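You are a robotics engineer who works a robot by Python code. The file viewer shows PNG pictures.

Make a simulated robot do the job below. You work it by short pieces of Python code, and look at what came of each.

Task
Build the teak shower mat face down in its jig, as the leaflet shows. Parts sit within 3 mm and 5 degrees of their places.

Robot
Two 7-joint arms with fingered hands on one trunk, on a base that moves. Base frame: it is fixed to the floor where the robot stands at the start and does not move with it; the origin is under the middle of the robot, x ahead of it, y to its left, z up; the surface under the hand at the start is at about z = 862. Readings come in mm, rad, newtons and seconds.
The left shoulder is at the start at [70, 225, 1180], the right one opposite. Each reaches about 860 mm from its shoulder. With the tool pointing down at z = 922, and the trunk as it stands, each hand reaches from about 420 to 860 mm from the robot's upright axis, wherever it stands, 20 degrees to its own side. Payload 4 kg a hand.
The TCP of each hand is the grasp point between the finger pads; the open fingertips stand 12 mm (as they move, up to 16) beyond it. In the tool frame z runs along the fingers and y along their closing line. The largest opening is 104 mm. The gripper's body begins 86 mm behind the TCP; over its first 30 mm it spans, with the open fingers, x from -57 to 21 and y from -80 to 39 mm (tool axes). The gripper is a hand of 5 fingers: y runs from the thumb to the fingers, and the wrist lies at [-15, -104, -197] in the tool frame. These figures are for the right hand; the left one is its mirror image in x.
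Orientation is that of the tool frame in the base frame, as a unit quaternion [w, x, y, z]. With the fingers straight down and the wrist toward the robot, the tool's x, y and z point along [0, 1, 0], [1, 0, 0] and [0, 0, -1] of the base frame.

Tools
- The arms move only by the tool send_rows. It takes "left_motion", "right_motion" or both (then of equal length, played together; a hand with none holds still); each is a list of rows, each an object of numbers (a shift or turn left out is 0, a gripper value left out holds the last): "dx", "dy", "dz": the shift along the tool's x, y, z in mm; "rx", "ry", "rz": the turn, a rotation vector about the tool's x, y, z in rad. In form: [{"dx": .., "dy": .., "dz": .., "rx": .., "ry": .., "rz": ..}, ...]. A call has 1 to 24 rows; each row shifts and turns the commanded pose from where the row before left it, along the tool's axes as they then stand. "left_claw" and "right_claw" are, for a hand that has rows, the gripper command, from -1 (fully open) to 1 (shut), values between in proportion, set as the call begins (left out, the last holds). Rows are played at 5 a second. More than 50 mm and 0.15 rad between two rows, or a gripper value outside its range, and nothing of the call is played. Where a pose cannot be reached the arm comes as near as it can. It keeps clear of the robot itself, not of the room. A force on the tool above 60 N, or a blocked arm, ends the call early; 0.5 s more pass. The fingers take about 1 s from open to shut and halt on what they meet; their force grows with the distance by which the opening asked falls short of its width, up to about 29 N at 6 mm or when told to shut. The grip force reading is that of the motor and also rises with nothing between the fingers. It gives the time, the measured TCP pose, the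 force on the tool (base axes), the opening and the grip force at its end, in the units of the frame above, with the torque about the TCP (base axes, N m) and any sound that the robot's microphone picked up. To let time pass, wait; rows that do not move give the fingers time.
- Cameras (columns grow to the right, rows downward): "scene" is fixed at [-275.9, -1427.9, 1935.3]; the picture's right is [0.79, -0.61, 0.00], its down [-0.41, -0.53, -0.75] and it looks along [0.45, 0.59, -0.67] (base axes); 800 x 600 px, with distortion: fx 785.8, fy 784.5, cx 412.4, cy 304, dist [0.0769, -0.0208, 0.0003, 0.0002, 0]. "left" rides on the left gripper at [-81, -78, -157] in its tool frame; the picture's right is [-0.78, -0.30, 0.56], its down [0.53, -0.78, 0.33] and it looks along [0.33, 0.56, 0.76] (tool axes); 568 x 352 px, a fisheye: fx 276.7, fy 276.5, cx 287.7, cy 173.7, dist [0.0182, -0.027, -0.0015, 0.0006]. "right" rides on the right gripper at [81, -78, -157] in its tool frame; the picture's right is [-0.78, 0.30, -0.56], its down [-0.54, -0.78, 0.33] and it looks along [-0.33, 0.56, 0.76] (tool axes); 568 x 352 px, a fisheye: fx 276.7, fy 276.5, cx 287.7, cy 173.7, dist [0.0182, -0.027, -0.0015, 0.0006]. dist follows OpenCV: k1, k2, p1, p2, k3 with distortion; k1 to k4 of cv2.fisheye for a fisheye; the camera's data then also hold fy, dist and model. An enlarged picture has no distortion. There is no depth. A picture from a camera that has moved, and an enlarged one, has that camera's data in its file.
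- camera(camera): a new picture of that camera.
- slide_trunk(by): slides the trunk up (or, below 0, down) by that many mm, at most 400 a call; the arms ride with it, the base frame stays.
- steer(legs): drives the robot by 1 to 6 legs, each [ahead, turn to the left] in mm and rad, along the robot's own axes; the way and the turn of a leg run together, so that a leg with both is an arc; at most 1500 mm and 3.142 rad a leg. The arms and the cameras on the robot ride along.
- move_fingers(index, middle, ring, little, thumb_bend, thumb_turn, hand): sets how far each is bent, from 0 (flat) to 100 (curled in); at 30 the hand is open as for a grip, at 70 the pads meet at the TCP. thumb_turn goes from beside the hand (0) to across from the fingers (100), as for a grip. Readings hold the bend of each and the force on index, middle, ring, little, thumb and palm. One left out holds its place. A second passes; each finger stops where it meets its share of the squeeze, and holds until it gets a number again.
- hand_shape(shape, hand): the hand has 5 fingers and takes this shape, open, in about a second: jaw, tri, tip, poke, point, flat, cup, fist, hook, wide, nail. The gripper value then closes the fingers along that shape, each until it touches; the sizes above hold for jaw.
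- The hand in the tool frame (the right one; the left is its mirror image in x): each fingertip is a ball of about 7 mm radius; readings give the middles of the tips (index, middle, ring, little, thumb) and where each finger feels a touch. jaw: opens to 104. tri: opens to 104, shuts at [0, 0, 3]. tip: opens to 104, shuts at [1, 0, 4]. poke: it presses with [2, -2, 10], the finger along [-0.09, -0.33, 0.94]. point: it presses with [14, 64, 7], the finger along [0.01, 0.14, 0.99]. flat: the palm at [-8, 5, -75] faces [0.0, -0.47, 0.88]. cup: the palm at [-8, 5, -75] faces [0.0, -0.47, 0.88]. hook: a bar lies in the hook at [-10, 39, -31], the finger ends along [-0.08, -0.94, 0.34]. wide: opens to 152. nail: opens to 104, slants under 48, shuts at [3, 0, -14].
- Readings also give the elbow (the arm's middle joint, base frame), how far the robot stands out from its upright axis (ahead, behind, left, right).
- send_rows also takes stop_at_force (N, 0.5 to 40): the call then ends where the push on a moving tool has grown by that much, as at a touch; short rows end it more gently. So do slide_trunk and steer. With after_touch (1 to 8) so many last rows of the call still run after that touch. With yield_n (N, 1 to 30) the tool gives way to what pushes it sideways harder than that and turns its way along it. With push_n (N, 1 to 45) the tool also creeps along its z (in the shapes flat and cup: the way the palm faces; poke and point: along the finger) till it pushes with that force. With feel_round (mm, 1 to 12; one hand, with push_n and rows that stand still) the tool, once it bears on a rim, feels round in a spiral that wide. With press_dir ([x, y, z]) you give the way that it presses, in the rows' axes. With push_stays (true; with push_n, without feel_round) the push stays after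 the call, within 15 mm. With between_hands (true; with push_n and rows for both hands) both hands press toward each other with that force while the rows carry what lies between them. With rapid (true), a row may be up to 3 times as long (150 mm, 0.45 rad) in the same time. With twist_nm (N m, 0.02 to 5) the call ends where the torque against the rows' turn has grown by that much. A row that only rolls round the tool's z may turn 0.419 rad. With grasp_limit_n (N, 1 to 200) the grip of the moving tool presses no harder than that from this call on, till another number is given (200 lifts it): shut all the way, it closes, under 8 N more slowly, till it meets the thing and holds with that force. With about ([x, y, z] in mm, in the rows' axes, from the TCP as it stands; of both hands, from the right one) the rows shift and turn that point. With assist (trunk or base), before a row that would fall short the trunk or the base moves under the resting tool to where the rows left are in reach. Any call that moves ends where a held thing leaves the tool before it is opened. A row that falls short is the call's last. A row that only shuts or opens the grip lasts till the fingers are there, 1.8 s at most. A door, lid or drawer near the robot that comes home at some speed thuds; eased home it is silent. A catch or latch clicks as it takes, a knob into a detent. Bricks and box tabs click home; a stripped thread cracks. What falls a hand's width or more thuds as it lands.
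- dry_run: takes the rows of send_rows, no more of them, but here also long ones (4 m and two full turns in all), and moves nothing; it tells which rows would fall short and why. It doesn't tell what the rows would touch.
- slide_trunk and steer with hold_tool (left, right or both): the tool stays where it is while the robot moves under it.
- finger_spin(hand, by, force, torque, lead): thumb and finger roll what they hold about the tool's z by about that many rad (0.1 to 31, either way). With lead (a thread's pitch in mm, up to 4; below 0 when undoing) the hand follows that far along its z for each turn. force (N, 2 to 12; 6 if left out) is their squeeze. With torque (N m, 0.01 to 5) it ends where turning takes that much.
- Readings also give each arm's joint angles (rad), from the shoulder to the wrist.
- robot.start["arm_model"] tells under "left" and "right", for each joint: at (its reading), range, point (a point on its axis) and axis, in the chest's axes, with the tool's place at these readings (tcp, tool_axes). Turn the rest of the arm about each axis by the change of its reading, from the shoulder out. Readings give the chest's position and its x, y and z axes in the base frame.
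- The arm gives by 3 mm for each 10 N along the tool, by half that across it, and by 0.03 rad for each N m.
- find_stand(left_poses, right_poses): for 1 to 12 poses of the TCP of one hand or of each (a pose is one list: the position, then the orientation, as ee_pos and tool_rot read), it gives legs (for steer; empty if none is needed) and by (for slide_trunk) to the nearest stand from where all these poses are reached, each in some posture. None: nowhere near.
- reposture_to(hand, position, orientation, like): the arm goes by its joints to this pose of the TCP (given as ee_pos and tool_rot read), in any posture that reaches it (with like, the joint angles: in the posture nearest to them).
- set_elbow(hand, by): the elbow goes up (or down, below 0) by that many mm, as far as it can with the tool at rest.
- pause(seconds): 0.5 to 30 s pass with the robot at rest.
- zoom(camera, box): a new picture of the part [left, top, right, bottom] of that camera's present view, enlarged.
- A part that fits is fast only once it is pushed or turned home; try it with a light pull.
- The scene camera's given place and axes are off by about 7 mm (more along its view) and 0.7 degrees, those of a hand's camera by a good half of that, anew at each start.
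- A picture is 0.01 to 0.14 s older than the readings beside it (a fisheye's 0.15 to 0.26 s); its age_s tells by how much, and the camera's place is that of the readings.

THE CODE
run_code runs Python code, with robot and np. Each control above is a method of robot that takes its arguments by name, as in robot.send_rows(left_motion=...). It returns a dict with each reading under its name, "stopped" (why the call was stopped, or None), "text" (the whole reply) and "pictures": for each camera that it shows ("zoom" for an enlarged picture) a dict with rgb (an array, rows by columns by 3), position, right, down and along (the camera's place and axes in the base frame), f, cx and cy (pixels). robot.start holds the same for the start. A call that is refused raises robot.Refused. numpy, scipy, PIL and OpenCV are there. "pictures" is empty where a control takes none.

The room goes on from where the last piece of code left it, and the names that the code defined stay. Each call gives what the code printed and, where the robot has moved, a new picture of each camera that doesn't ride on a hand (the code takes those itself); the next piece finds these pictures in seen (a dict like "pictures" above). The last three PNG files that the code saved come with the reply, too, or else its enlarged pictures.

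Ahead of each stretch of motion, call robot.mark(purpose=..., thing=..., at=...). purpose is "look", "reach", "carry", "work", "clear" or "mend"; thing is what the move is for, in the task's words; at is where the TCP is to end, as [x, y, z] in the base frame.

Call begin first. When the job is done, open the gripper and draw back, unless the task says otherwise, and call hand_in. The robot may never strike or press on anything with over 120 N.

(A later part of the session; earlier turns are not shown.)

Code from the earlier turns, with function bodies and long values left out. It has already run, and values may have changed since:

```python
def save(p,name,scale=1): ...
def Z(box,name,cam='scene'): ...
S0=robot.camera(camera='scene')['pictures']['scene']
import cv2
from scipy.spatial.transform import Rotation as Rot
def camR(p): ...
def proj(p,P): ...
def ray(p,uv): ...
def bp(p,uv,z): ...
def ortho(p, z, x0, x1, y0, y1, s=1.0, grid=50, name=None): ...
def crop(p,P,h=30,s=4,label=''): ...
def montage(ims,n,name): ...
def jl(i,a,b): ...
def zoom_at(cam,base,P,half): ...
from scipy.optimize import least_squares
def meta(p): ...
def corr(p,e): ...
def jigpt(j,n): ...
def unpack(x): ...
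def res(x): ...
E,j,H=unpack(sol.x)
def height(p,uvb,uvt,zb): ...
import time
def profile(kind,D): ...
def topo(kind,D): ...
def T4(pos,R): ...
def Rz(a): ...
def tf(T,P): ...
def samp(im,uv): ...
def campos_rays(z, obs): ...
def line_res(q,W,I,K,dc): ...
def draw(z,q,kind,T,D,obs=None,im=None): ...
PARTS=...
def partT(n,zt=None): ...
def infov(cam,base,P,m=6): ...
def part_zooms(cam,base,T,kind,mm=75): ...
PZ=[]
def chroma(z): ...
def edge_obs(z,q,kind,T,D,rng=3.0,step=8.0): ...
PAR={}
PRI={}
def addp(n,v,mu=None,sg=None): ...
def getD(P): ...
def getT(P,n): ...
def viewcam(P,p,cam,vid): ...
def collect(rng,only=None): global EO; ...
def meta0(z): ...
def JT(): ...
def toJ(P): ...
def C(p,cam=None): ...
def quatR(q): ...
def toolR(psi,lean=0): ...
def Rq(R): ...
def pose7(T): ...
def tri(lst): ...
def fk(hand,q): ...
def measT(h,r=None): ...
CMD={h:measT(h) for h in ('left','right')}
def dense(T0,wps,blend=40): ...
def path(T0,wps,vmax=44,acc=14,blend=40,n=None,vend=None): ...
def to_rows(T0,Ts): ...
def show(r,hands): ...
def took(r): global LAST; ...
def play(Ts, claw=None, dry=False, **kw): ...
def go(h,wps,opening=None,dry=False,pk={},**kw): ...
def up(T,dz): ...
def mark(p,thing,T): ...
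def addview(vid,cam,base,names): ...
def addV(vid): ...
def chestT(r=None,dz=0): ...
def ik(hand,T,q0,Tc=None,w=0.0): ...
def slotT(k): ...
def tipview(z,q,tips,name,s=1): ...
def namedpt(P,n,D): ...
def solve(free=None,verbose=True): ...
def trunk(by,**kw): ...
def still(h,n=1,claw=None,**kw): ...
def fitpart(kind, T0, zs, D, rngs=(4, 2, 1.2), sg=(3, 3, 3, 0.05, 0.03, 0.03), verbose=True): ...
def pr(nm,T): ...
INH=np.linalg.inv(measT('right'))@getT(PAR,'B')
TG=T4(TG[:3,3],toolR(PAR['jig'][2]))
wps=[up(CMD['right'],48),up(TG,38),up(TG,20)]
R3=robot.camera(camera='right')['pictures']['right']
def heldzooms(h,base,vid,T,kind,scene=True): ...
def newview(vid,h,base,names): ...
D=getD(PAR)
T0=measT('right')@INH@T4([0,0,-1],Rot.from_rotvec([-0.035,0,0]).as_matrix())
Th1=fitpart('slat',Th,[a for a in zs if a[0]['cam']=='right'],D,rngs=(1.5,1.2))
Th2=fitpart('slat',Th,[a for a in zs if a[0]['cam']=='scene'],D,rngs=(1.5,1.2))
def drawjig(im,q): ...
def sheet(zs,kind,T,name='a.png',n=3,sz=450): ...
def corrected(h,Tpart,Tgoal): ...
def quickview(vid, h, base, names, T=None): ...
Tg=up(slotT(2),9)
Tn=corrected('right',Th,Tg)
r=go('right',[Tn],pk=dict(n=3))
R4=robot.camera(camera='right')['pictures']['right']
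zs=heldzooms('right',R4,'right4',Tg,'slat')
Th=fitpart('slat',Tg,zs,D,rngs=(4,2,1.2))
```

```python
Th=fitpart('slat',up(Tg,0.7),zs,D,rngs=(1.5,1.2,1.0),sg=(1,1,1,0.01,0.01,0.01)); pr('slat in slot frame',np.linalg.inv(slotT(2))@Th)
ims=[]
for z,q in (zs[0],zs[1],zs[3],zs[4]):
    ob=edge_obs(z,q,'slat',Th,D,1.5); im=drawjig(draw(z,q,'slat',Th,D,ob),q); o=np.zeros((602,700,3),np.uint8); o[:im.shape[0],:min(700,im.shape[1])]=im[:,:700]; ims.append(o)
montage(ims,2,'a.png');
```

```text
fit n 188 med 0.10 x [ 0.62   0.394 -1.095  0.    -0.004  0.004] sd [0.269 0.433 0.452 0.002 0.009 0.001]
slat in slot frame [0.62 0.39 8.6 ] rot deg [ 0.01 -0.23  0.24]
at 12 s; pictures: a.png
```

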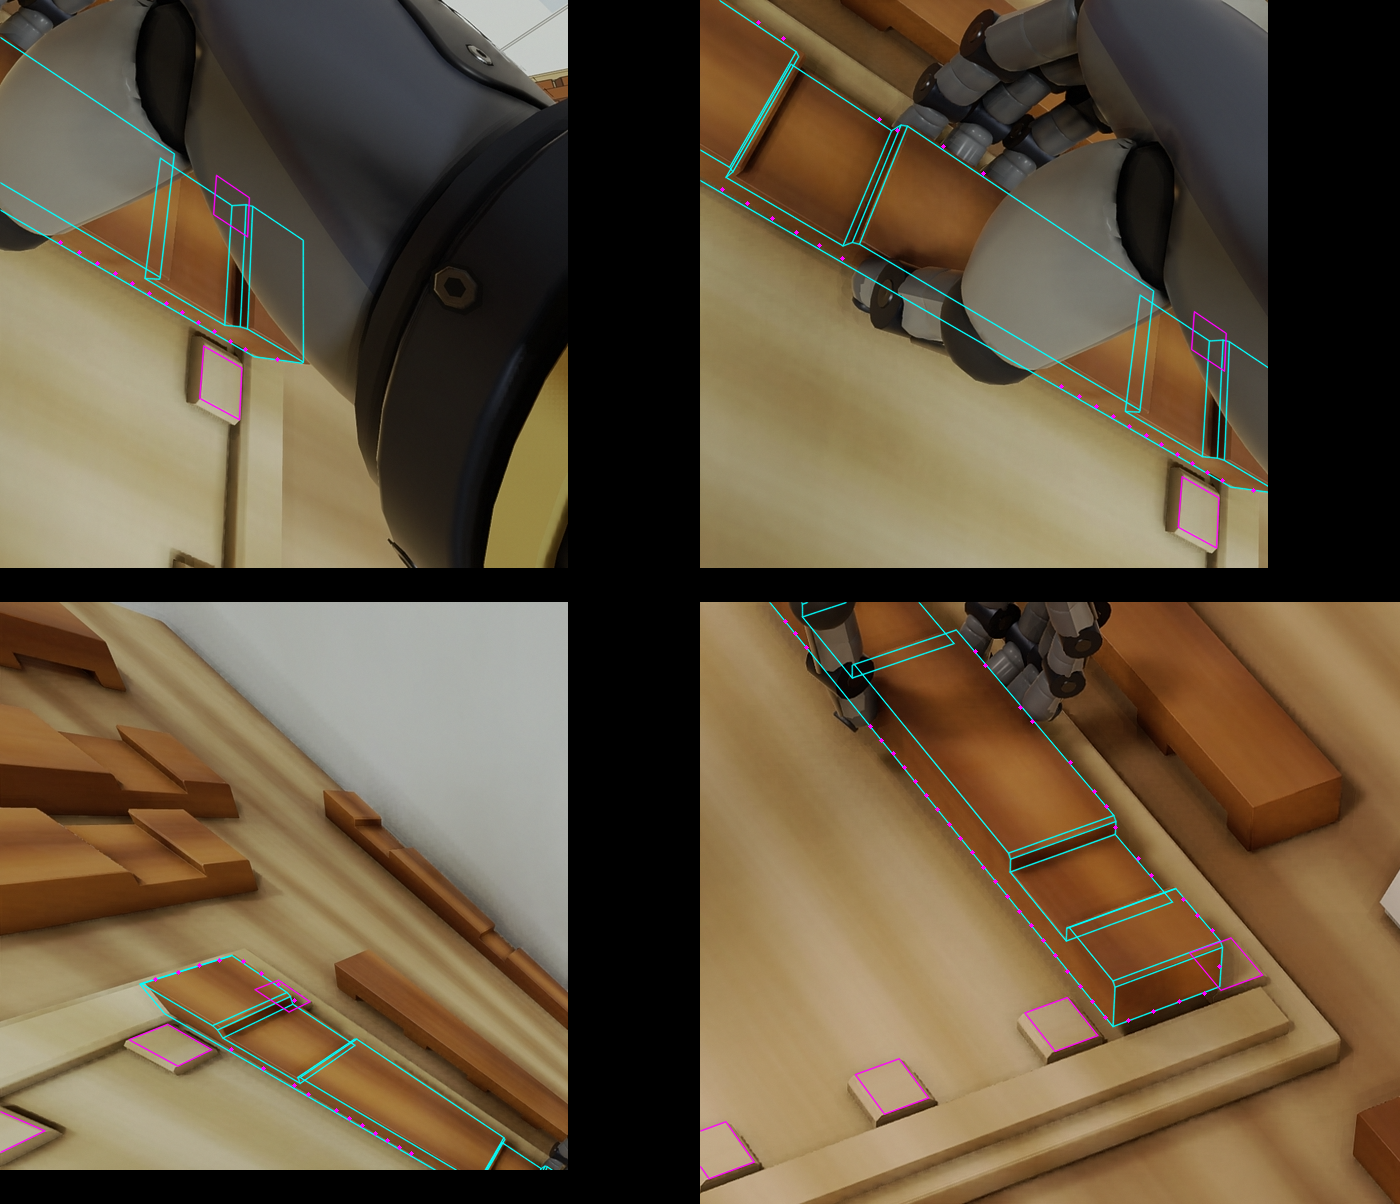

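```python
from scipy.ndimage import gaussian_filter1d
def inside(kind,D,Pl):
    V,n=profile(kind,D); poly=V[:n,1:]; W=V[n,0]; y=Pl[...,1]; z=Pl[...,2]; c=np.zeros(y.shape,bool)
    for i in range(n):
        (y1,z1),(y2,z2)=poly[i],poly[(i+1)%n]
        if z1!=z2: c^=((z1>z)!=(z2>z))&(y<(y2-y1)*(z-z1)/(z2-z1)+y1)
    return c&(np.abs(Pl[...,0])<W)
DS=np.arange(-6,6.01,0.15)
def samples(z,q,kind,T,D,step=10.):
    V,ed,faces=topo(kind,D); h,w=z['rgb'].shape[:2]; ff,rb=chroma(z)
    if 'lum' not in z: z['lum']=np.log(cv2.GaussianBlur(z['rgb'][...,:2].astype(np.float32).mean(2),(0,0),0.7)+6)
    Ti=np.linalg.inv(T); o=tf(Ti,q['position']); out=[]
    for i,k,n1,n2 in ed:
        A,B=V[i],V[k]; Ln=np.linalg.norm(B-A)
        if Ln<4: continue
        v=o-(A+B)/2; v/=np.linalg.norm(v); s1=v@n1; s2=v@n2
        if max(s1,s2)<0: continue
        m=max(1,int((Ln-2)/step)); e=(B-A)/Ln; hw=min(step,Ln-2)*0.4; ts=(1+(np.arange(m)+0.5)/m*(Ln-2))
        nn=np.cross(e,v); nn/=np.linalg.norm(nn)
        if nn@(n1+n2)<0: nn=-nn
        P=A+ts[:,None]*e; vv=o-P; vv/=np.linalg.norm(vv,axis=1,keepdims=True)
        tt=np.arange(0.6,50,0.8)
        vis=~inside(kind,D,P[:,None]+0.05*(n1+n2)+tt[None,:,None]*vv[:,None]).any(1)
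        sil=(s1*s2<0)&~inside(kind,D,(P+0.8*nn)[:,None]+np.arange(-60,60,0.8)[None,:,None]*vv[:,None]).any(1)
        for a in np.where(vis)[0]:
            Q=P[a]+DS[None,:,None]*nn+np.linspace(-hw,hw,7)[:,None,None]*e; uv=proj(q,tf(T,Q.reshape(-1,3))).reshape(7,-1,2)
            if uv[...,0].min()<2 or uv[...,0].max()>w-3 or uv[...,1].min()<2 or uv[...,1].max()>h-3: continue
            ppm=np.linalg.norm(uv[3,0]-uv[3,-1])/12
            if ppm<1.3: continue
            s=samp(rb,uv); 
            if (s[:,27:54]<0.25).mean()>0.05 or s[:,20:61].max()<0.8: continue
            gl=np.abs(gaussian_filter1d(samp(z['lum'],uv).mean(0),1.3,order=1))/0.15
            if sil[a]:
                gf=-gaussian_filter1d(samp(ff,uv).mean(0),1.3,order=1)/0.15; sc=np.tanh(np.clip(gf,0,None)/0.5)*0.7+0.3*np.tanh(gl/0.5)
            else: sc=np.tanh(gl/0.5)*0.8
            out.append((np.r_[nn,np.cross(P[a],nn)],sc,(2.0 if abs(e[1])<0.5 else 1.0)*min(1,hw/3.5)*min(1,ppm/3),uv[3,40]))
    return out
def fit2(kind,T0,zs,D,sg=(2,2,2,0.03,0.015,0.03),its=2,verbose=True,seed=0):
    rs=np.random.RandomState(seed); sg=np.array(sg,float); xt=np.zeros(6); mk=lambda x:T0@T4(x[:3],Rot.from_rotvec(x[3:]).as_matrix())
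    for it in range(its):
        S=sum([samples(z,q,kind,mk(xt),D) for z,q in zs],[])
        J=np.array([s[0] for s in S]); SC=np.array([s[1] for s in S]); Wt=np.array([s[2] for s in S]); ar=np.arange(len(S))[None]
        def score(X,M):
            d=np.clip((X@J.T-DS[0])/0.15,0,len(DS)-1.001); i=d.astype(int); f=d-i
            return ((M[ar,i]*(1-f)+M[ar,i+1]*f)*Wt).sum(1)-0.5*(((X+xt)/sg)**2).sum(1)*1.5
        best=[]
        for tr in range(3 if it==0 else 2):
            mu=np.zeros(6); Cv=np.diag((sg*(0.8 if it==0 else 0.3))**2)
            for k,sm in enumerate(np.r_[np.linspace(7 if it==0 else 3,0.5,16),[0.5]*6]):
                M=gaussian_filter1d(SC,sm,axis=1); X=rs.multivariate_normal(mu,Cv,600); s=score(X,M); el=X[np.argsort(-s)[:60]]
                Cv=0.4*Cv+0.6*(np.cov(el.T)+np.outer(el.mean(0)-mu,el.mean(0)-mu)); mu=el.mean(0)
            best.append((score(mu[None],M)[0],mu))
        best.sort(key=lambda b:-b[0]); xt=xt+best[0][1]
    if verbose: print('fit2 n',len(S),'score %.2f'%(best[0][0]/Wt.sum()),'x',xt)
    return mk(xt)
t=time.time()
for sd in (0,1):
    Th=fit2('slat',Tg,zs,D,seed=sd); pr('slat in slot frame',np.linalg.inv(slotT(2))@Th)
T1=fit2('slat',Tg,zs[:4],D); pr('hand only',np.linalg.inv(slotT(2))@T1)
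print(time.time()-t)
def big(zs,kind,T,name='a.png'):
    ims=[]
    for z,q in zs:
        im=drawjig(draw(z,q,kind,T,getD(PAR)),q); o=np.zeros((568,568,3),np.uint8); x0=(im.shape[1]-568)//2; o[:]=im[:568,x0:x0+568]; ims.append(o)
    montage(ims,2,name)
big([zs[0],zs[1],zs[3],zs[4]],'slat',Th)
```

```text
fit2 n 530 score 0.27 x [ 0.068 -0.624  0.882 -0.002 -0.016  0.003]
slat in slot frame [ 0.07 -0.62  9.88] rot deg [-0.11 -0.89  0.18]
fit2 n 530 score 0.27 x [ 0.068 -0.625  0.879 -0.002 -0.016  0.003]
slat in slot frame [ 0.07 -0.62  9.88] rot deg [-0.11 -0.89  0.18]
fit2 n 220 score 0.34 x [ 0.964 -2.526  1.308  0.007 -0.005  0.006]
hand only [ 0.96 -2.53 10.31] rot deg [ 0.43 -0.27  0.33]
10.306947946548462
at 12 s; pictures: a.png
```

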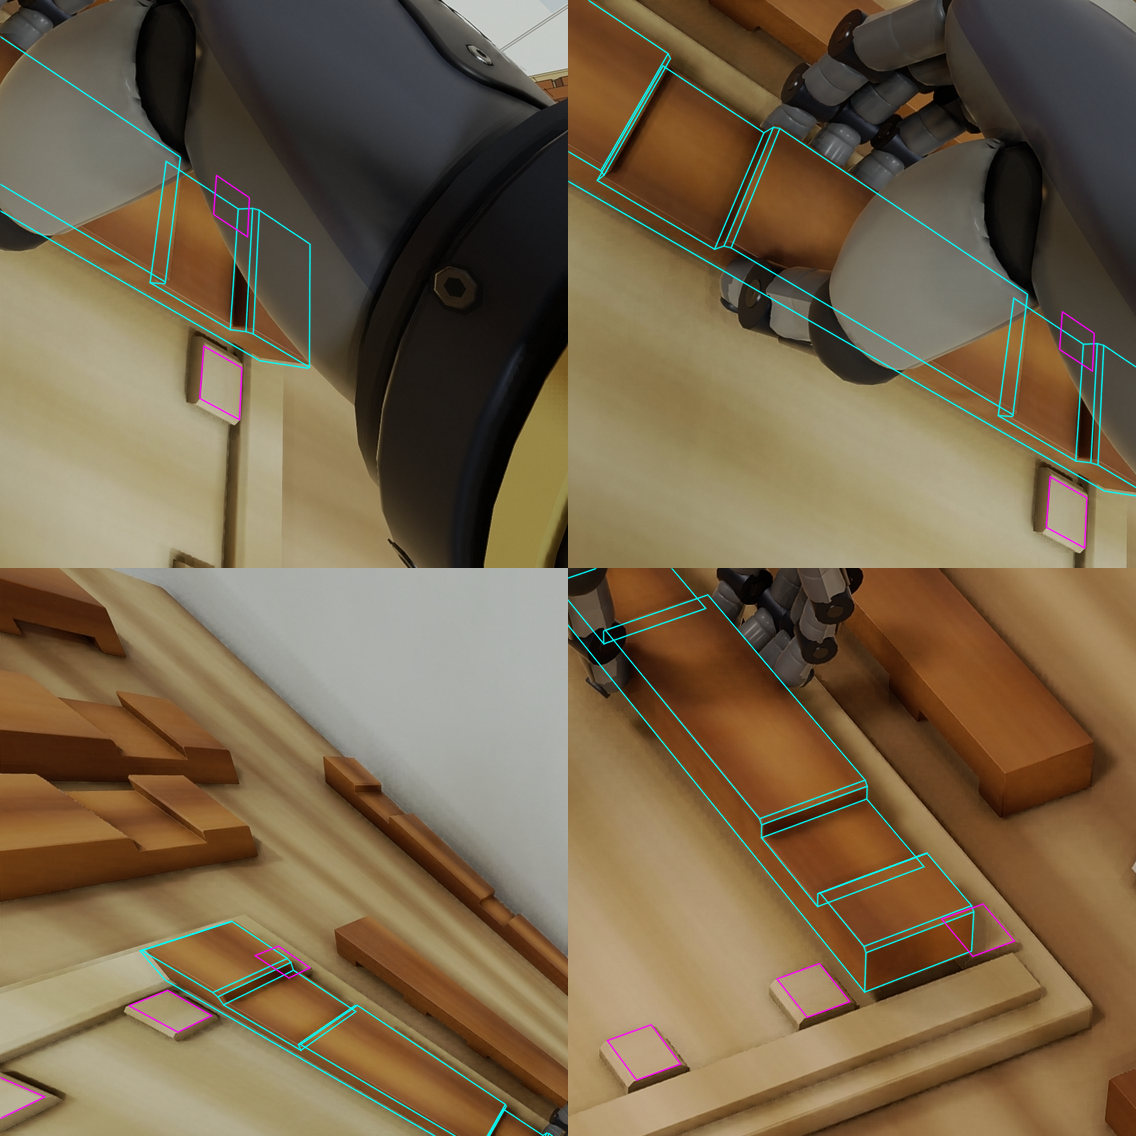

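```python
def jcrop(q,P,h=20,s=5,label=''):
    # rectified crop in the jig's axes (up = +a, left = +b), centred on world point P
    R=JT()[:3,:3]; g=(h-(np.arange(2*h*s)+0.0)/s); B,A=np.meshgrid(g,g); W=np.asarray(P)+A[...,None]*R[:,0]+B[...,None]*R[:,1]
    uv=proj(q,W).astype(np.float32); im=cv2.remap(np.ascontiguousarray(q['rgb']),uv[...,0],uv[...,1],cv2.INTER_CUBIC)
    im=np.clip(im.astype(float)*1.25,0,255).astype(np.uint8)
    for k in range(-h,h+1,5):
        c=int((h-k)*s); L=10 if k==0 else 4
        for p1,p2 in (((c,0),(c,L)),((0,c),(L,c)),((c,2*h*s),(c,2*h*s-L)),((2*h*s,c),(2*h*s-L,c))): cv2.line(im,p1,p2,(0,255,255),1)
    cv2.putText(im,label,(12,24),0,0.45,(0,255,255),1); return im
def bestz(zs,P):
    b=None
    for z,q in zs:
        u=proj(q,P); h,w=z['rgb'].shape[:2]; m=min(u[0],u[1],w-u[0],h-u[1]); ppm=np.linalg.norm(proj(q,P+np.array([1,0,0]))-u)
        sc=min(m/ppm,22)+0.3*ppm
        if m>0 and (b is None or sc>b[0]): b=(sc,q)
    return b and b[1]
ims=[]
for n in ('JL1','JR1','JR2'):
    P=jigpt(PAR['jig'],n); z=zoom_at('right',R4,P,40); ims.append(jcrop(viewcam(PAR,z,'right','right4'),P,20,8,n))
for l in (149,0,-149):
    P=tf(Tg,[0,l,D['sH']-D['sD']+1]); z=zoom_at('right',R4,P,55); ims.append(jcrop(viewcam(PAR,z,'right','right4'),P,32,5,'notch %d'%l))
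montage(ims,3,'a.png');
```

```text
at 12 s; pictures: a.png
```

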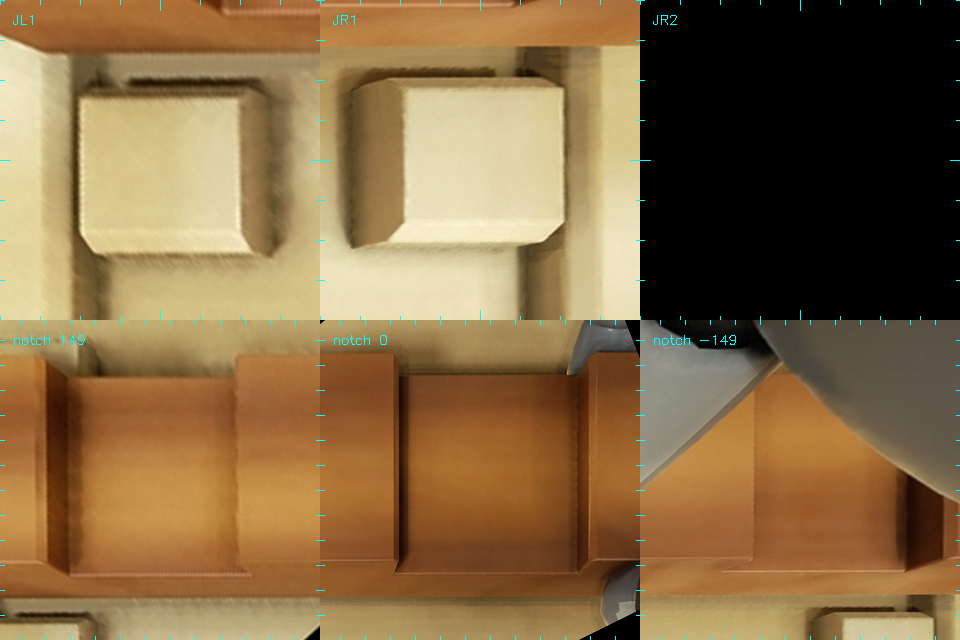

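```python
def shiftJ(T,da,db,dz,dyaw=0,about=None):
    R=JT()[:3,:3]; c=T[:3,3] if about is None else np.asarray(about); M=T4(c-Rz(dyaw)@c+R@[da,db,dz],Rz(dyaw)); return M@T
T1=shiftJ(CMD['right'],-0.9,1.1,-2)
r=play({'right':[T1,up(T1,-3),up(T1,-6),up(T1,-8.5),up(T1,-11)]},stop_at_force=5)
print(r['right_fingertips'])
R5=robot.camera(camera='right')['pictures']['right']
def endviews(h,base,k,name='a.png',scene=True):
    ims=[]
    for l in (185,-185):
        P=tf(slotT(k),[0,l,8])
        if infov(h,base,P): ims.append(cv2.resize(zoom_at(h,base,P,40)['rgb'],(500,500)))
        if scene: ims.append(cv2.resize(zoom_at('scene',S0,P,40)['rgb'][:,100:700],(500,500)))
    montage(ims,2,name)
endviews('right',R5,2)
```

```text
right t 13.8 pos [502.7, -439.4, 877.5] J [123.7 -31.4  15.6] off [-0.4 -0.3  4.9] [-0.004 -0.003  0.001] F [0.0, -0.9, -1.2] M [-0.04, 0.04, -0.08] open 29.3 grip 28.9 ff [14.2, 8.8, 5.4, 0.0, 28.5, 0.0]
STOPPED: stopped in row 5 (right hand): the force on the tool changed by as much as was asked; the commanded pose now lies on the row's line, as far along as the tool got
  >> ["right joints allow a turn about the tool's z of: [2.793, -0.175]", "stopped in row 5 (right hand): the force on the tool changed by as much as was asked; the commanded pose now lies on the row's line, as far along as the tool got"]
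[[5.9, 23.3, 4.1], [-9.7, 22.8, 3.8], [-26.8, 21.3, 1.2], [-43.2, 20.0, -11.9], [0.6, -26.9, 3.6]]
at 14 s; pictures: scene, a.png
```

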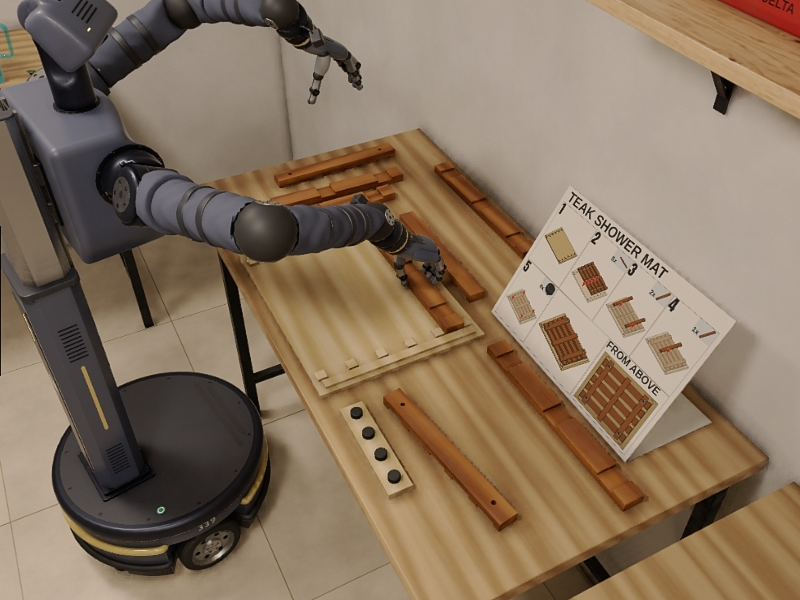

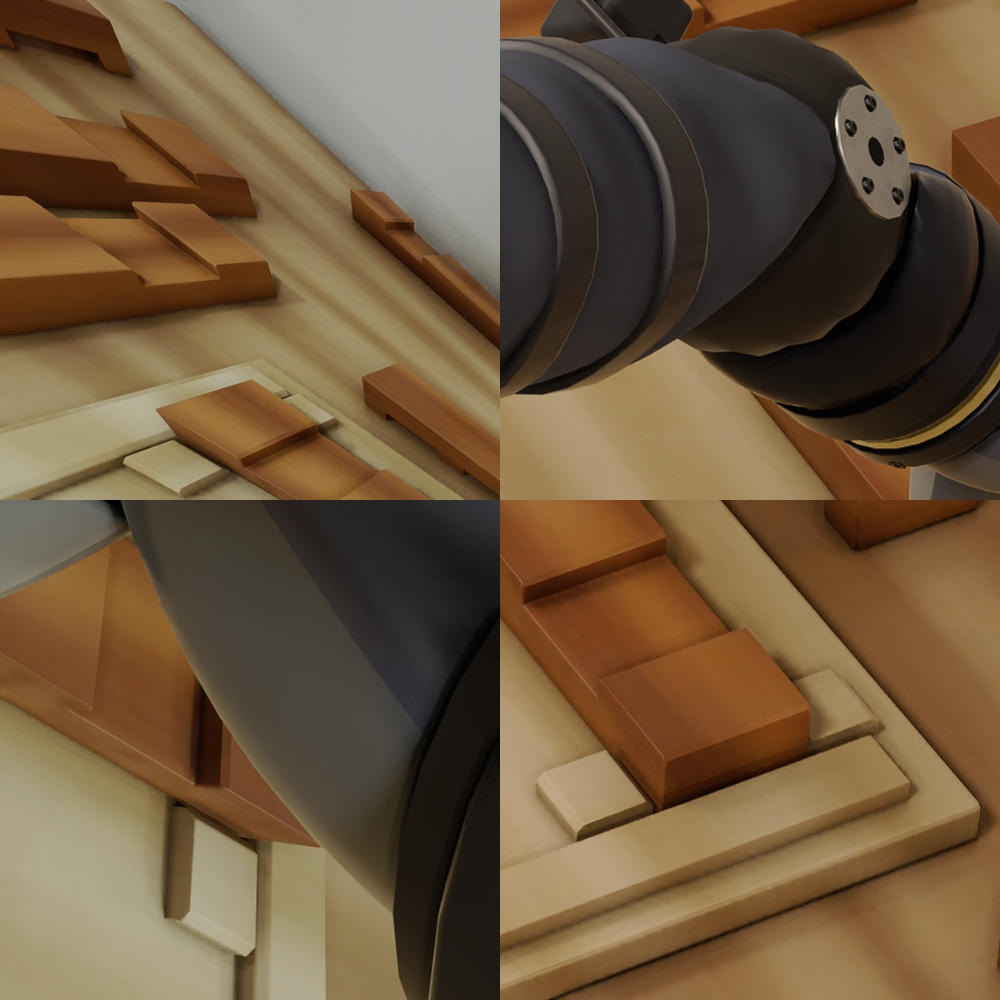

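```python
def release(h,opening,wps,wait=2,pk={},**kw):
    Ts=[CMD[h].copy() for _ in range(wait)]+path(CMD[h],wps,**pk); assert len(Ts)<=24
    return play({h:Ts},{h:1-opening/52},**kw)
Tup=T4(shiftJ(CMD['right'],0,0,70)[:3,3],toolR(PAR['jig'][2]))
mark('clear','slat',Tup)
r=release('right',92,[up(CMD['right'],30),Tup],wait=2)
GA=T4(tf(getT(PAR,'A'),[-23.5,-30,14.8]),toolR(PAR['PA'][2]))
HA=shiftJ(GA,-10,0,50)
q0=np.array(r['right_joint angles']); print(q0)
for like in ([1.5,0.5,-1.9,0.7,1.4,-0.66,0.55],[1.2,0.46,-0.9,0.7,0.75,-0.93,0.36],[1.0,0.4,-0.3,0.7,0.3,-1,0.3]):
    q1,e,el=ik('right',HA,np.array(like)); print(q1,e,el)
    print(np.round([toJ(tf(chestT(),fk('right',q0+(q1-q0)*s)[0][:3,3])) for s in np.linspace(0,1,9)]).T)
```

```text
right t 16.6 pos [504.9, -439.3, 947.0] J [125.8 -31.   85.1] off [ 2.2  0.1 -0.5] [0.002 0.004 0.003] F [0.3, -0.4, 0.6] M [-0.01, -0.01, -0.02] open 94.5 grip 0.0 ff [0.1, 0.0, 0.0, 0.0, 0.0, 0.1]
  >> ["right joints allow a turn about the tool's z of: [2.793, -3.142]"]
[-0.26   1.977  0.007  1.958  1.337 -0.684  0.869]
[ 1.653  0.586 -1.872  0.865  1.46  -0.847  0.564] 0.00018408161293871386 [ 355.479 -391.635 1153.322]
[[ 124.  130.  135.  151.  179.  217.  262.  312.  364.]
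 [ -31. -102. -131. -117.  -72.  -11.   47.   90.  113.]
 [  86.   64.   18.  -35.  -75.  -92.  -80.  -34.   53.]]
[ 1.268  0.523 -0.893  0.865  0.791 -1.167  0.384] 0.00021023741593770637 [ 354.513 -376.365 1060.182]
[[ 124.  149.  165.  185.  215.  253.  295.  334.  364.]
 [ -31. -102. -150. -166. -149. -103.  -37.   38.  113.]
 [  86.   91.   72.   39.    3.  -20.  -22.    2.   53.]]
[ 1.13   0.346 -0.342  0.865  0.373 -1.294  0.181] 0.0001742832609279919 [ 361.296 -330.827 1019.5  ]
[[ 124.  160.  184.  206.  234.  270.  309.  343.  364.]
 [ -31. -101. -157. -188. -185. -147.  -78.   12.  113.]
 [  86.  108.  105.   82.   49.   19.    6.   17.   53.]]
at 17 s; pictures: scene
```

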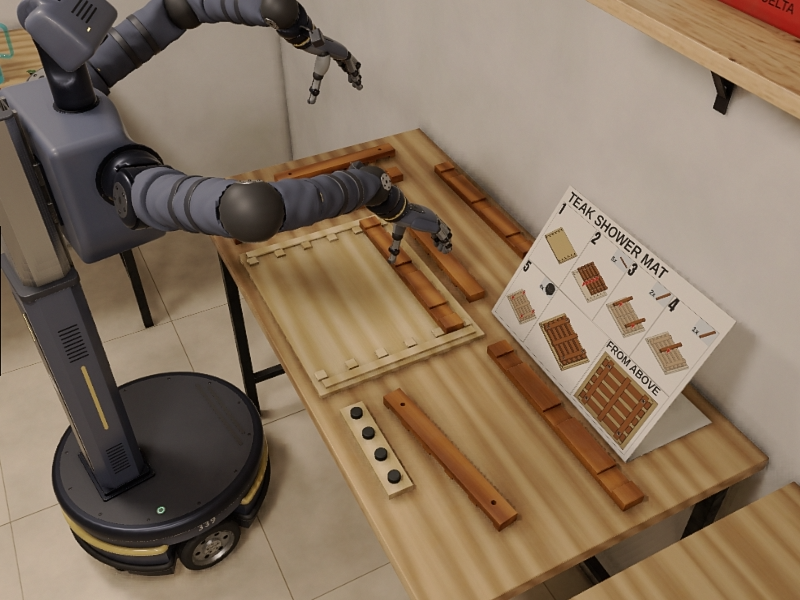

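```python
def jpath(h,q0,q1,n=11): return np.array([toJ(tf(chestT(),fk(h,q0+(q1-q0)*s)[0][:3,3])) for s in np.linspace(0,1,n)])
Tc=measT('right'); out=[]
for f in (0.25,0.45,0.7,1.0):
  for zz_ in (100,140):
    T=HA.copy(); T[:3,3]=Tc[:3,3]*(1-f)+HA[:3,3]*f; T[2,3]=862+zz_
    for like in ([0.3,0.9,0.3,1.5,0.5,-1.3,0.3],[0.6,0.9,-0.2,1.5,0.7,-1.2,0.5],[0.9,1.0,-0.8,1.5,0.9,-1,0.6]):
        q1,e,el=ik('right',T,np.array(like)); p=jpath('right',q0,q1); ln=np.linspace(p[0],p[-1],len(p))
        print(f,zz_,np.round(q1,2),round(e,1),np.round(el),'minz',round(p[:,2].min()),'maxdev',round(np.linalg.norm(p-ln,axis=1).max()),'minb',round(p[:,1].min()))
```

```text
0.25 100 [ 0.65  0.74 -0.03  1.77  0.65 -1.72  0.28] 0.0 [ 234. -447.  953.] minz 86 maxdev 80 minb -92
0.25 100 [ 0.7   0.96 -0.27  1.77  0.85 -1.56  0.45] 0.0 [ 209. -493. 1001.] minz 81 maxdev 76 minb -89
0.25 100 [ 0.98  1.2  -0.76  1.77  1.04 -1.33  0.62] 0.0 [ 189. -528. 1074.] minz 74 maxdev 82 minb -93
0.25 140 [ 0.76  0.74 -0.05  1.76  0.66 -1.81  0.27] 0.0 [ 254. -447.  973.] minz 86 maxdev 84 minb -97
0.25 140 [ 0.82  0.95 -0.28  1.76  0.87 -1.65  0.44] 0.0 [ 226. -491. 1016.] minz 86 maxdev 80 minb -92
0.25 140 [ 1.07  1.18 -0.74  1.76  1.08 -1.43  0.59] 0.0 [ 199. -525. 1083.] minz 86 maxdev 83 minb -95
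0.45 100 [ 0.8   0.61 -0.11  1.6   0.53 -1.69  0.23] 0.0 [ 278. -413.  960.] minz 75 maxdev 114 minb -113
0.45 100 [ 0.86  0.81 -0.37  1.6   0.74 -1.56  0.41] 0.0 [ 259. -459.  998.] minz 68 maxdev 110 minb -108
0.45 100 [ 1.08  1.02 -0.81  1.6   0.96 -1.37  0.58] 0.0 [ 241. -498. 1061.] minz 59 maxdev 110 minb -107
0.45 140 [ 0.9   0.61 -0.12  1.58  0.53 -1.77  0.22] 0.0 [ 295. -412.  982.] minz 86 maxdev 118 minb -117
0.45 140 [ 0.96  0.8  -0.38  1.58  0.75 -1.65  0.39] 0.0 [ 273. -457. 1017.] minz 86 maxdev 113 minb -112
0.45 140 [ 1.17  1.   -0.79  1.58  0.99 -1.45  0.55] 0.0 [ 251. -495. 1075.] minz 78 maxdev 112 minb -109
0.7 100 [ 0.96  0.46 -0.18  1.33  0.39 -1.6   0.17] 0.0 [ 325. -369.  982.] minz 61 maxdev 162 minb -144
0.7 100 [ 1.03  0.63 -0.45  1.33  0.63 -1.51  0.34] 0.0 [ 312. -414. 1011.] minz 50 maxdev 153 minb -136
0.7 100 [ 1.21  0.81 -0.87  1.33  0.89 -1.35  0.51] 0.0 [ 299. -453. 1062.] minz 37 maxdev 148 minb -128
0.7 140 [ 1.05  0.46 -0.18  1.31  0.4  -1.67  0.17] 0.0 [ 338. -369. 1005.] minz 83 maxdev 166 minb -148
0.7 140 [ 1.11  0.63 -0.46  1.31  0.64 -1.58  0.33] 0.0 [ 323. -411. 1032.] minz 71 maxdev 157 minb -139
0.7 140 [ 1.28  0.79 -0.86  1.31  0.91 -1.42  0.49] 0.0 [ 306. -450. 1080.] minz 55 maxdev 150 minb -130
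1.0 100 [ 1.19  0.29 -0.2   0.86  0.25 -1.39  0.11] 0.0 [ 373. -315. 1037.] minz 43 maxdev 238 minb -199
1.0 100 [ 1.24  0.41 -0.51  0.86  0.52 -1.34  0.24] 0.0 [ 366. -348. 1053.] minz 24 maxdev 219 minb -182
1.0 100 [ 1.36  0.53 -0.92  0.87  0.84 -1.24  0.38] 0.0 [ 359. -378. 1086.] minz 1 maxdev 204 minb -164
1.0 140 [ 1.27  0.28 -0.2   0.84  0.25 -1.45  0.1 ] 0.0 [ 380. -314. 1061.] minz 65 maxdev 242 minb -203
1.0 140 [ 1.32  0.4  -0.51  0.84  0.52 -1.4   0.23] 0.0 [ 373. -345. 1077.] minz 46 maxdev 222 minb -186
1.0 140 [ 1.43  0.52 -0.92  0.84  0.85 -1.3   0.35] 0.0 [ 364. -374. 1107.] minz 18 maxdev 207 minb -166
at 17 s; pictures: none, as the robot has not moved
```

```python
f=0.35; T=HA.copy(); T[:3,3]=Tc[:3,3]*(1-f)+HA[:3,3]*f; T[2,3]=862+115
q1,e,el=ik('right',T,np.array([0.8,0.95,-0.35,1.7,0.85,-1.55,0.45])); print(q1,e,el); print(np.round(jpath('right',q0,q1)).T)
mark('reach','slat',GA)
r=robot.reposture_to(hand='right',position=pose7(T)[:3],orientation=pose7(T)[3:],like=[float(v) for v in q1]); took(r); CMD['right']=T.copy(); show(r,['right']); print(r['right_joint angles'])
go('right',[up(HA,25),HA,shiftJ(GA,0,0,25),GA],dry=True)
```

```text
[ 0.845  0.917 -0.377  1.684  0.83  -1.573  0.451] 4.944883532333685e-05 [ 237.427 -482.43  1012.59 ]
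[[124. 129. 132. 136. 142. 149. 159. 171. 184. 197. 209.]
 [-31. -59. -80. -94. -99. -97. -86. -68. -44. -14.  19.]
 [ 86.  93.  95.  93.  90.  85.  82.  83.  87.  98. 115.]]
right t 19.5 pos [595.1, -402.7, 976.6] J [208.8  19.9 114.7] off [-0.3  0.6 -0.4] [0.002 0.001 0.002] F [0.4, 0.0, 0.7] M [0.0, 0.0, 0.0] open 94.1 grip 0.0 ff [0.1, 0.1, 0.0, 0.0, 0.0, 0.1]
[0.852, 0.922, -0.387, 1.684, 0.836, -1.569, 0.456]
every row is in reach
right fingertips at the last pose, as now bent (base frame): [[826.0, -341.0, 861.0], [824.0, -357.0, 861.0], [821.0, -373.0, 865.0], [816.0, -389.0, 881.0], [720.0, -329.0, 862.0]]
at 20 s; pictures: scene
```

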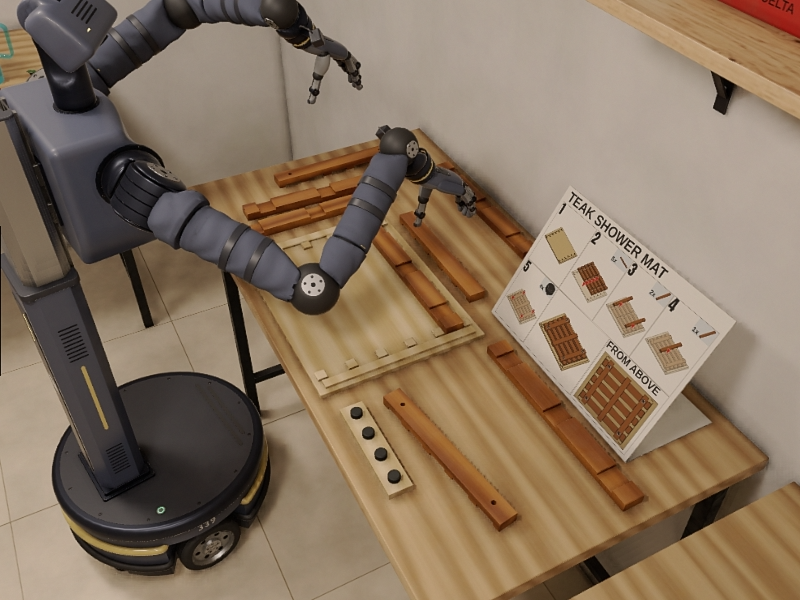

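```python
H1=shiftJ(GA,-3,0,24)
r=go('right',[shiftJ(GA,-25,-10,60),H1],pk=dict(vmax=40,acc=14,vend=8,blend=30)); print(r['right_fingertips'],r['right_joint angles'])
R6=robot.camera(camera='right')['pictures']['right']
z=zoom_at('scene',S0,measT('right')[:3,3]+[25,0,20],50); tipview(z,C(z),tf(measT('right'),np.array(r['right_fingertips'])),'a.png')
z=zoom_at('right',R6,tf(measT('right'),[0,55,0]),70); save(z,'b.png')
quickview('right6','right',R6,['A','M'])
print('tips in J',toJ(tf(measT('right'),np.array(r['right_fingertips']))),'slat far face',toJ(tf(getT(PAR,'A'),[19.8,-30,0])))
```

```text
right t 21.8 pos [769.8, -337.4, 889.3] J [370.5 112.8  27.4] off [-0.5  0.1  0.7] [0.002 0.001 0.001] F [-0.4, 0.8, 0.0] M [0.01, 0.0, -0.02] open 94.0 grip 0.0 ff [0.0, 0.0, 0.1, 0.0, 0.0, 0.1]
  >> ["right joints allow a turn about the tool's z of: [0.873, -0.524]"]
[[6.7, 53.1, 3.8], [-11.2, 53.4, 4.1], [-27.6, 52.4, -0.4], [-42.6, 50.5, -16.4], [-0.2, -53.1, 3.2]] [1.173, 0.417, -0.607, 0.789, 0.574, -1.171, 0.265]
[[439.8 318.6]
 [473.7 350.7]
 [503.  367.9]
 [531.1 350.4]
 [138.7 425.4]]
right6 [ 0.166  0.724 -0.589 -0.     0.     0.001] prior [ 0.31   0.354 -0.009]
tips in J [[423.601 119.532  23.492]
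 [423.899 101.632  23.168]
 [422.904  85.227  27.649]
 [421.027  70.206  43.632]
 [317.401 112.641  24.245]] slat far face [417.276 112.819 -12.137]
at 22 s; pictures: scene, a.png, b.png
```

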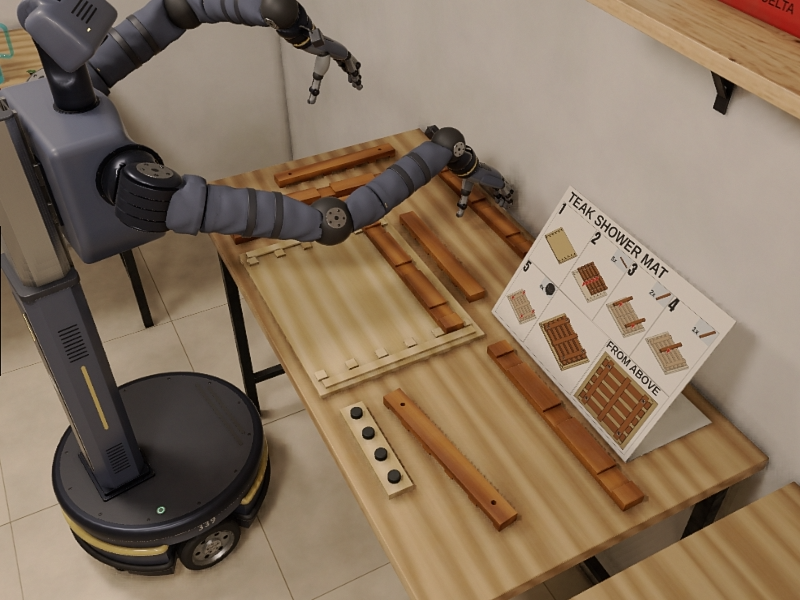

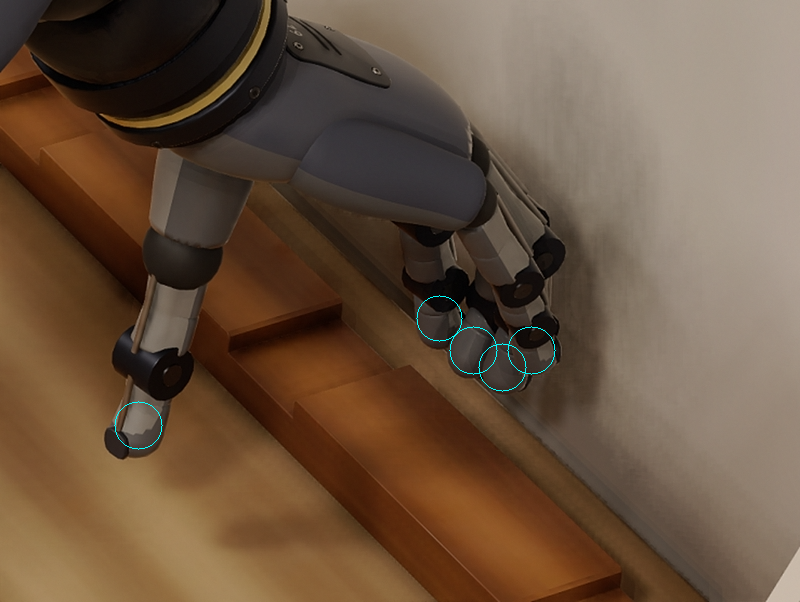

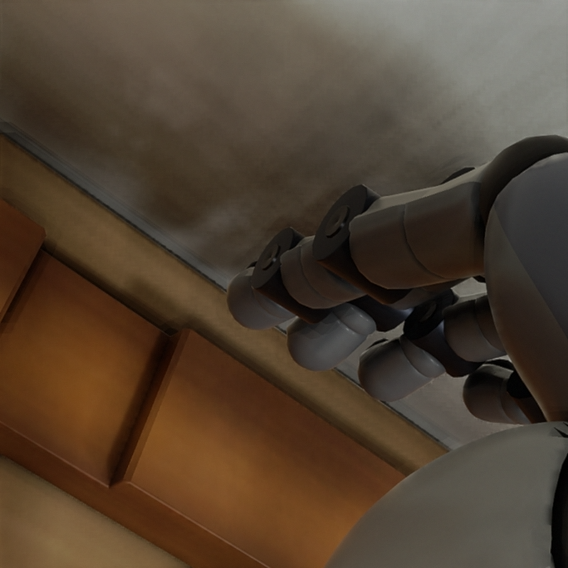

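```python
G1=shiftJ(GA,0.6,0,0)
r=go('right',[up(G1,19),G1],pk=dict(n=5,blend=3),stop_at_force=6)
if not r['stopped']:
    r=still('right',2,claw=1); print(r['right_fingertips']); print([l for l in r['text'].split('\n') if 'touch' in l])
R7=robot.camera(camera='right')['pictures']['right']; save(R7,'a.png',2)
```

```text
right t 23.4 pos [774.7, -338.6, 864.2] J [375.5 112.4   2.3] off [ 0.9 -0.6 -0.4] [0.002 0.001 0.001] F [0.6, -0.4, 0.3] M [0.03, 0.04, -0.01] open 94.0 grip 0.2 ff [0.1, 0.0, 0.1, 0.0, 0.1, 0.1]
  >> ["right joints allow a turn about the tool's z of: [0.698, -0.524]"]
right t 28.9 pos [774.8, -338.0, 864.9] J [375.5 113.1   3. ] off [1.  0.  0.3] [-0.002 -0.004  0.006] F [0.5, -0.2, 2.8] M [0.01, -0.11, 0.12] open 46.2 grip 28.8 ff [10.3, 9.2, 4.2, 0.1, 23.2, 0.0]
  >> ["right joints allow a turn about the tool's z of: [0.698, -0.524]"]
[[5.9, 48.9, 5.8], [-10.8, 46.9, 4.1], [-27.7, 44.7, -0.6], [-42.2, 46.6, -14.2], [1.2, -2.3, 1.0]]
['right_touch: [[5.3, 42.2, -4.1], [-11.2, 41.5, 3.3], [-26.7, 41.5, -0.2], -, [1.0, 2.0, 1.0]]']
at 29 s; pictures: scene, a.png
```

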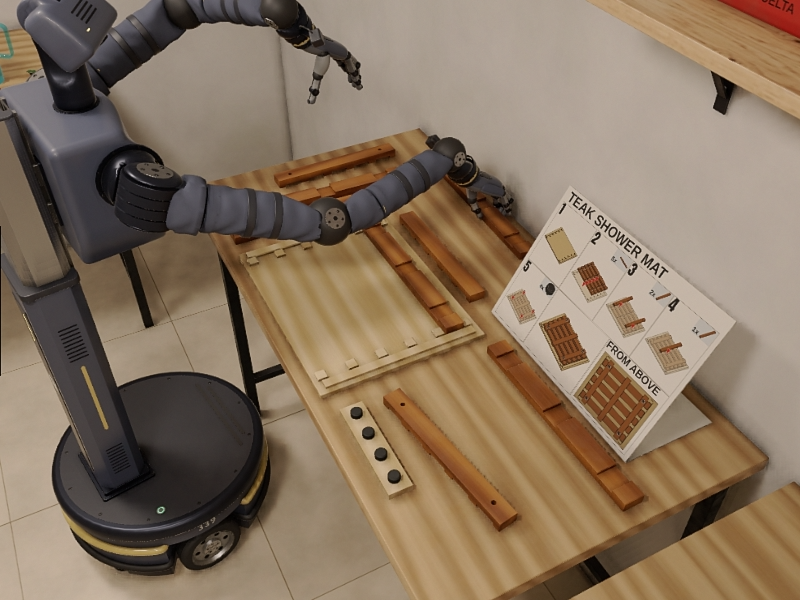

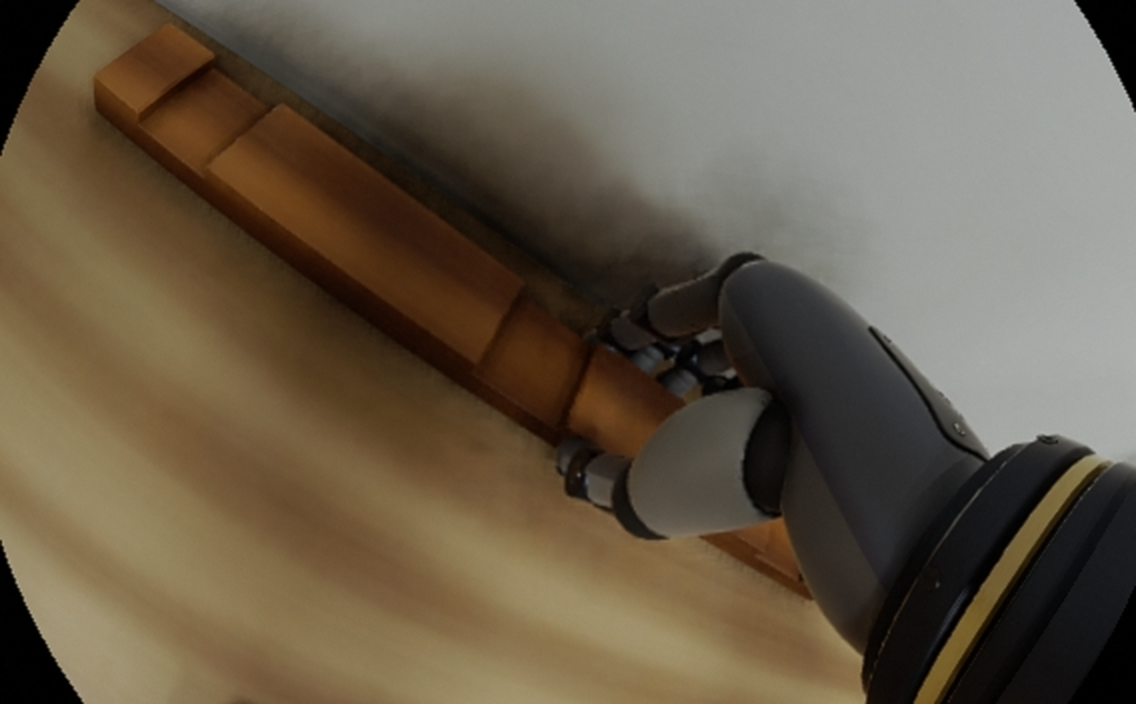

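```python
INH=np.linalg.inv(measT('right'))@getT(PAR,'A'); pr('inh',INH)
TG=slotT(1)@np.linalg.inv(INH)
wps=[shiftJ(CMD['right'],-8,0,58),shiftJ(TG,15,10,50),up(TG,26)]
go('right',wps,dry=True)
mark('carry','slat',TG)
r=go('right',wps,pk=dict(vmax=38,acc=10,blend=25)); print(r['right_joint angles'],r['right_fingertips']);print([l for l in r['text'].split('\n') if 'touch' in l])
R8=robot.camera(camera='right')['pictures']['right']; save(R8,'a.png',2)
```

```text
inh [29.67 22.06 15.17] rot deg [-126.73 -127.52   -0.21]
every row is in reach
right fingertips at the last pose, as now bent (base frame): [[468.0, -426.0, 897.0], [464.0, -442.0, 899.0], [460.0, -459.0, 903.0], [460.0, -473.0, 917.0], [417.0, -423.0, 902.0]]
right t 32.5 pos [421.8, -425.2, 901.9] J [ 41.5 -30.6  40. ] off [ 1.5 -1.1 -1.1] [-0.    -0.003 -0.013] F [3.9, -0.8, -1.1] M [0.04, -0.05, -0.63] open 46.2 grip 29.0 ff [16.2, 10.0, 0.1, 0.1, 23.3, 0.0]
  >> ["right joints allow a turn about the tool's z of: [1.047, -3.665]"]
[-0.288, 1.059, 0.483, 2.241, 0.915, -1.422, 0.534] [[2.9, 51.2, 4.8], [-12.5, 44.3, 3.7], [-27.0, 43.2, 0.9], [-42.2, 46.6, -14.2], [6.3, -2.3, 1.6]]
['right_touch: [[4.7, 47.1, -3.5], [-9.9, 40.3, 3.5], -, -, [3.5, 2.2, 1.0]]']
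at 33 s; pictures: scene, a.png
```

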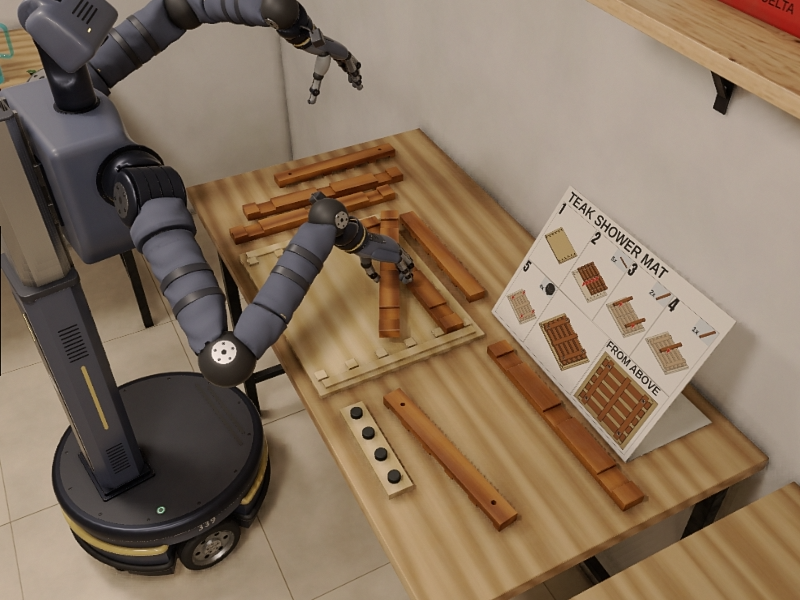

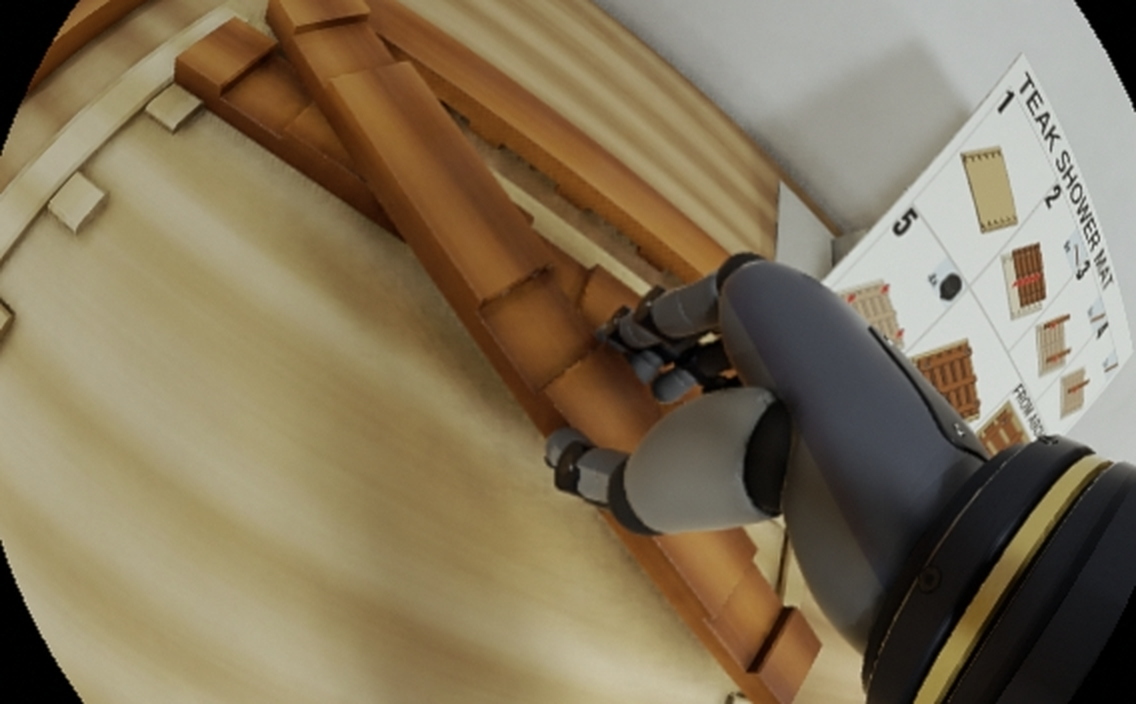

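```python
za=Z([345,185,445,260],'a.png'); zb=Z([340,240,480,345],'b.png'); zc=Z([110,0,260,130],'c.png','right')
```

```text
at 33 s; pictures: a.png, b.png, c.png
```

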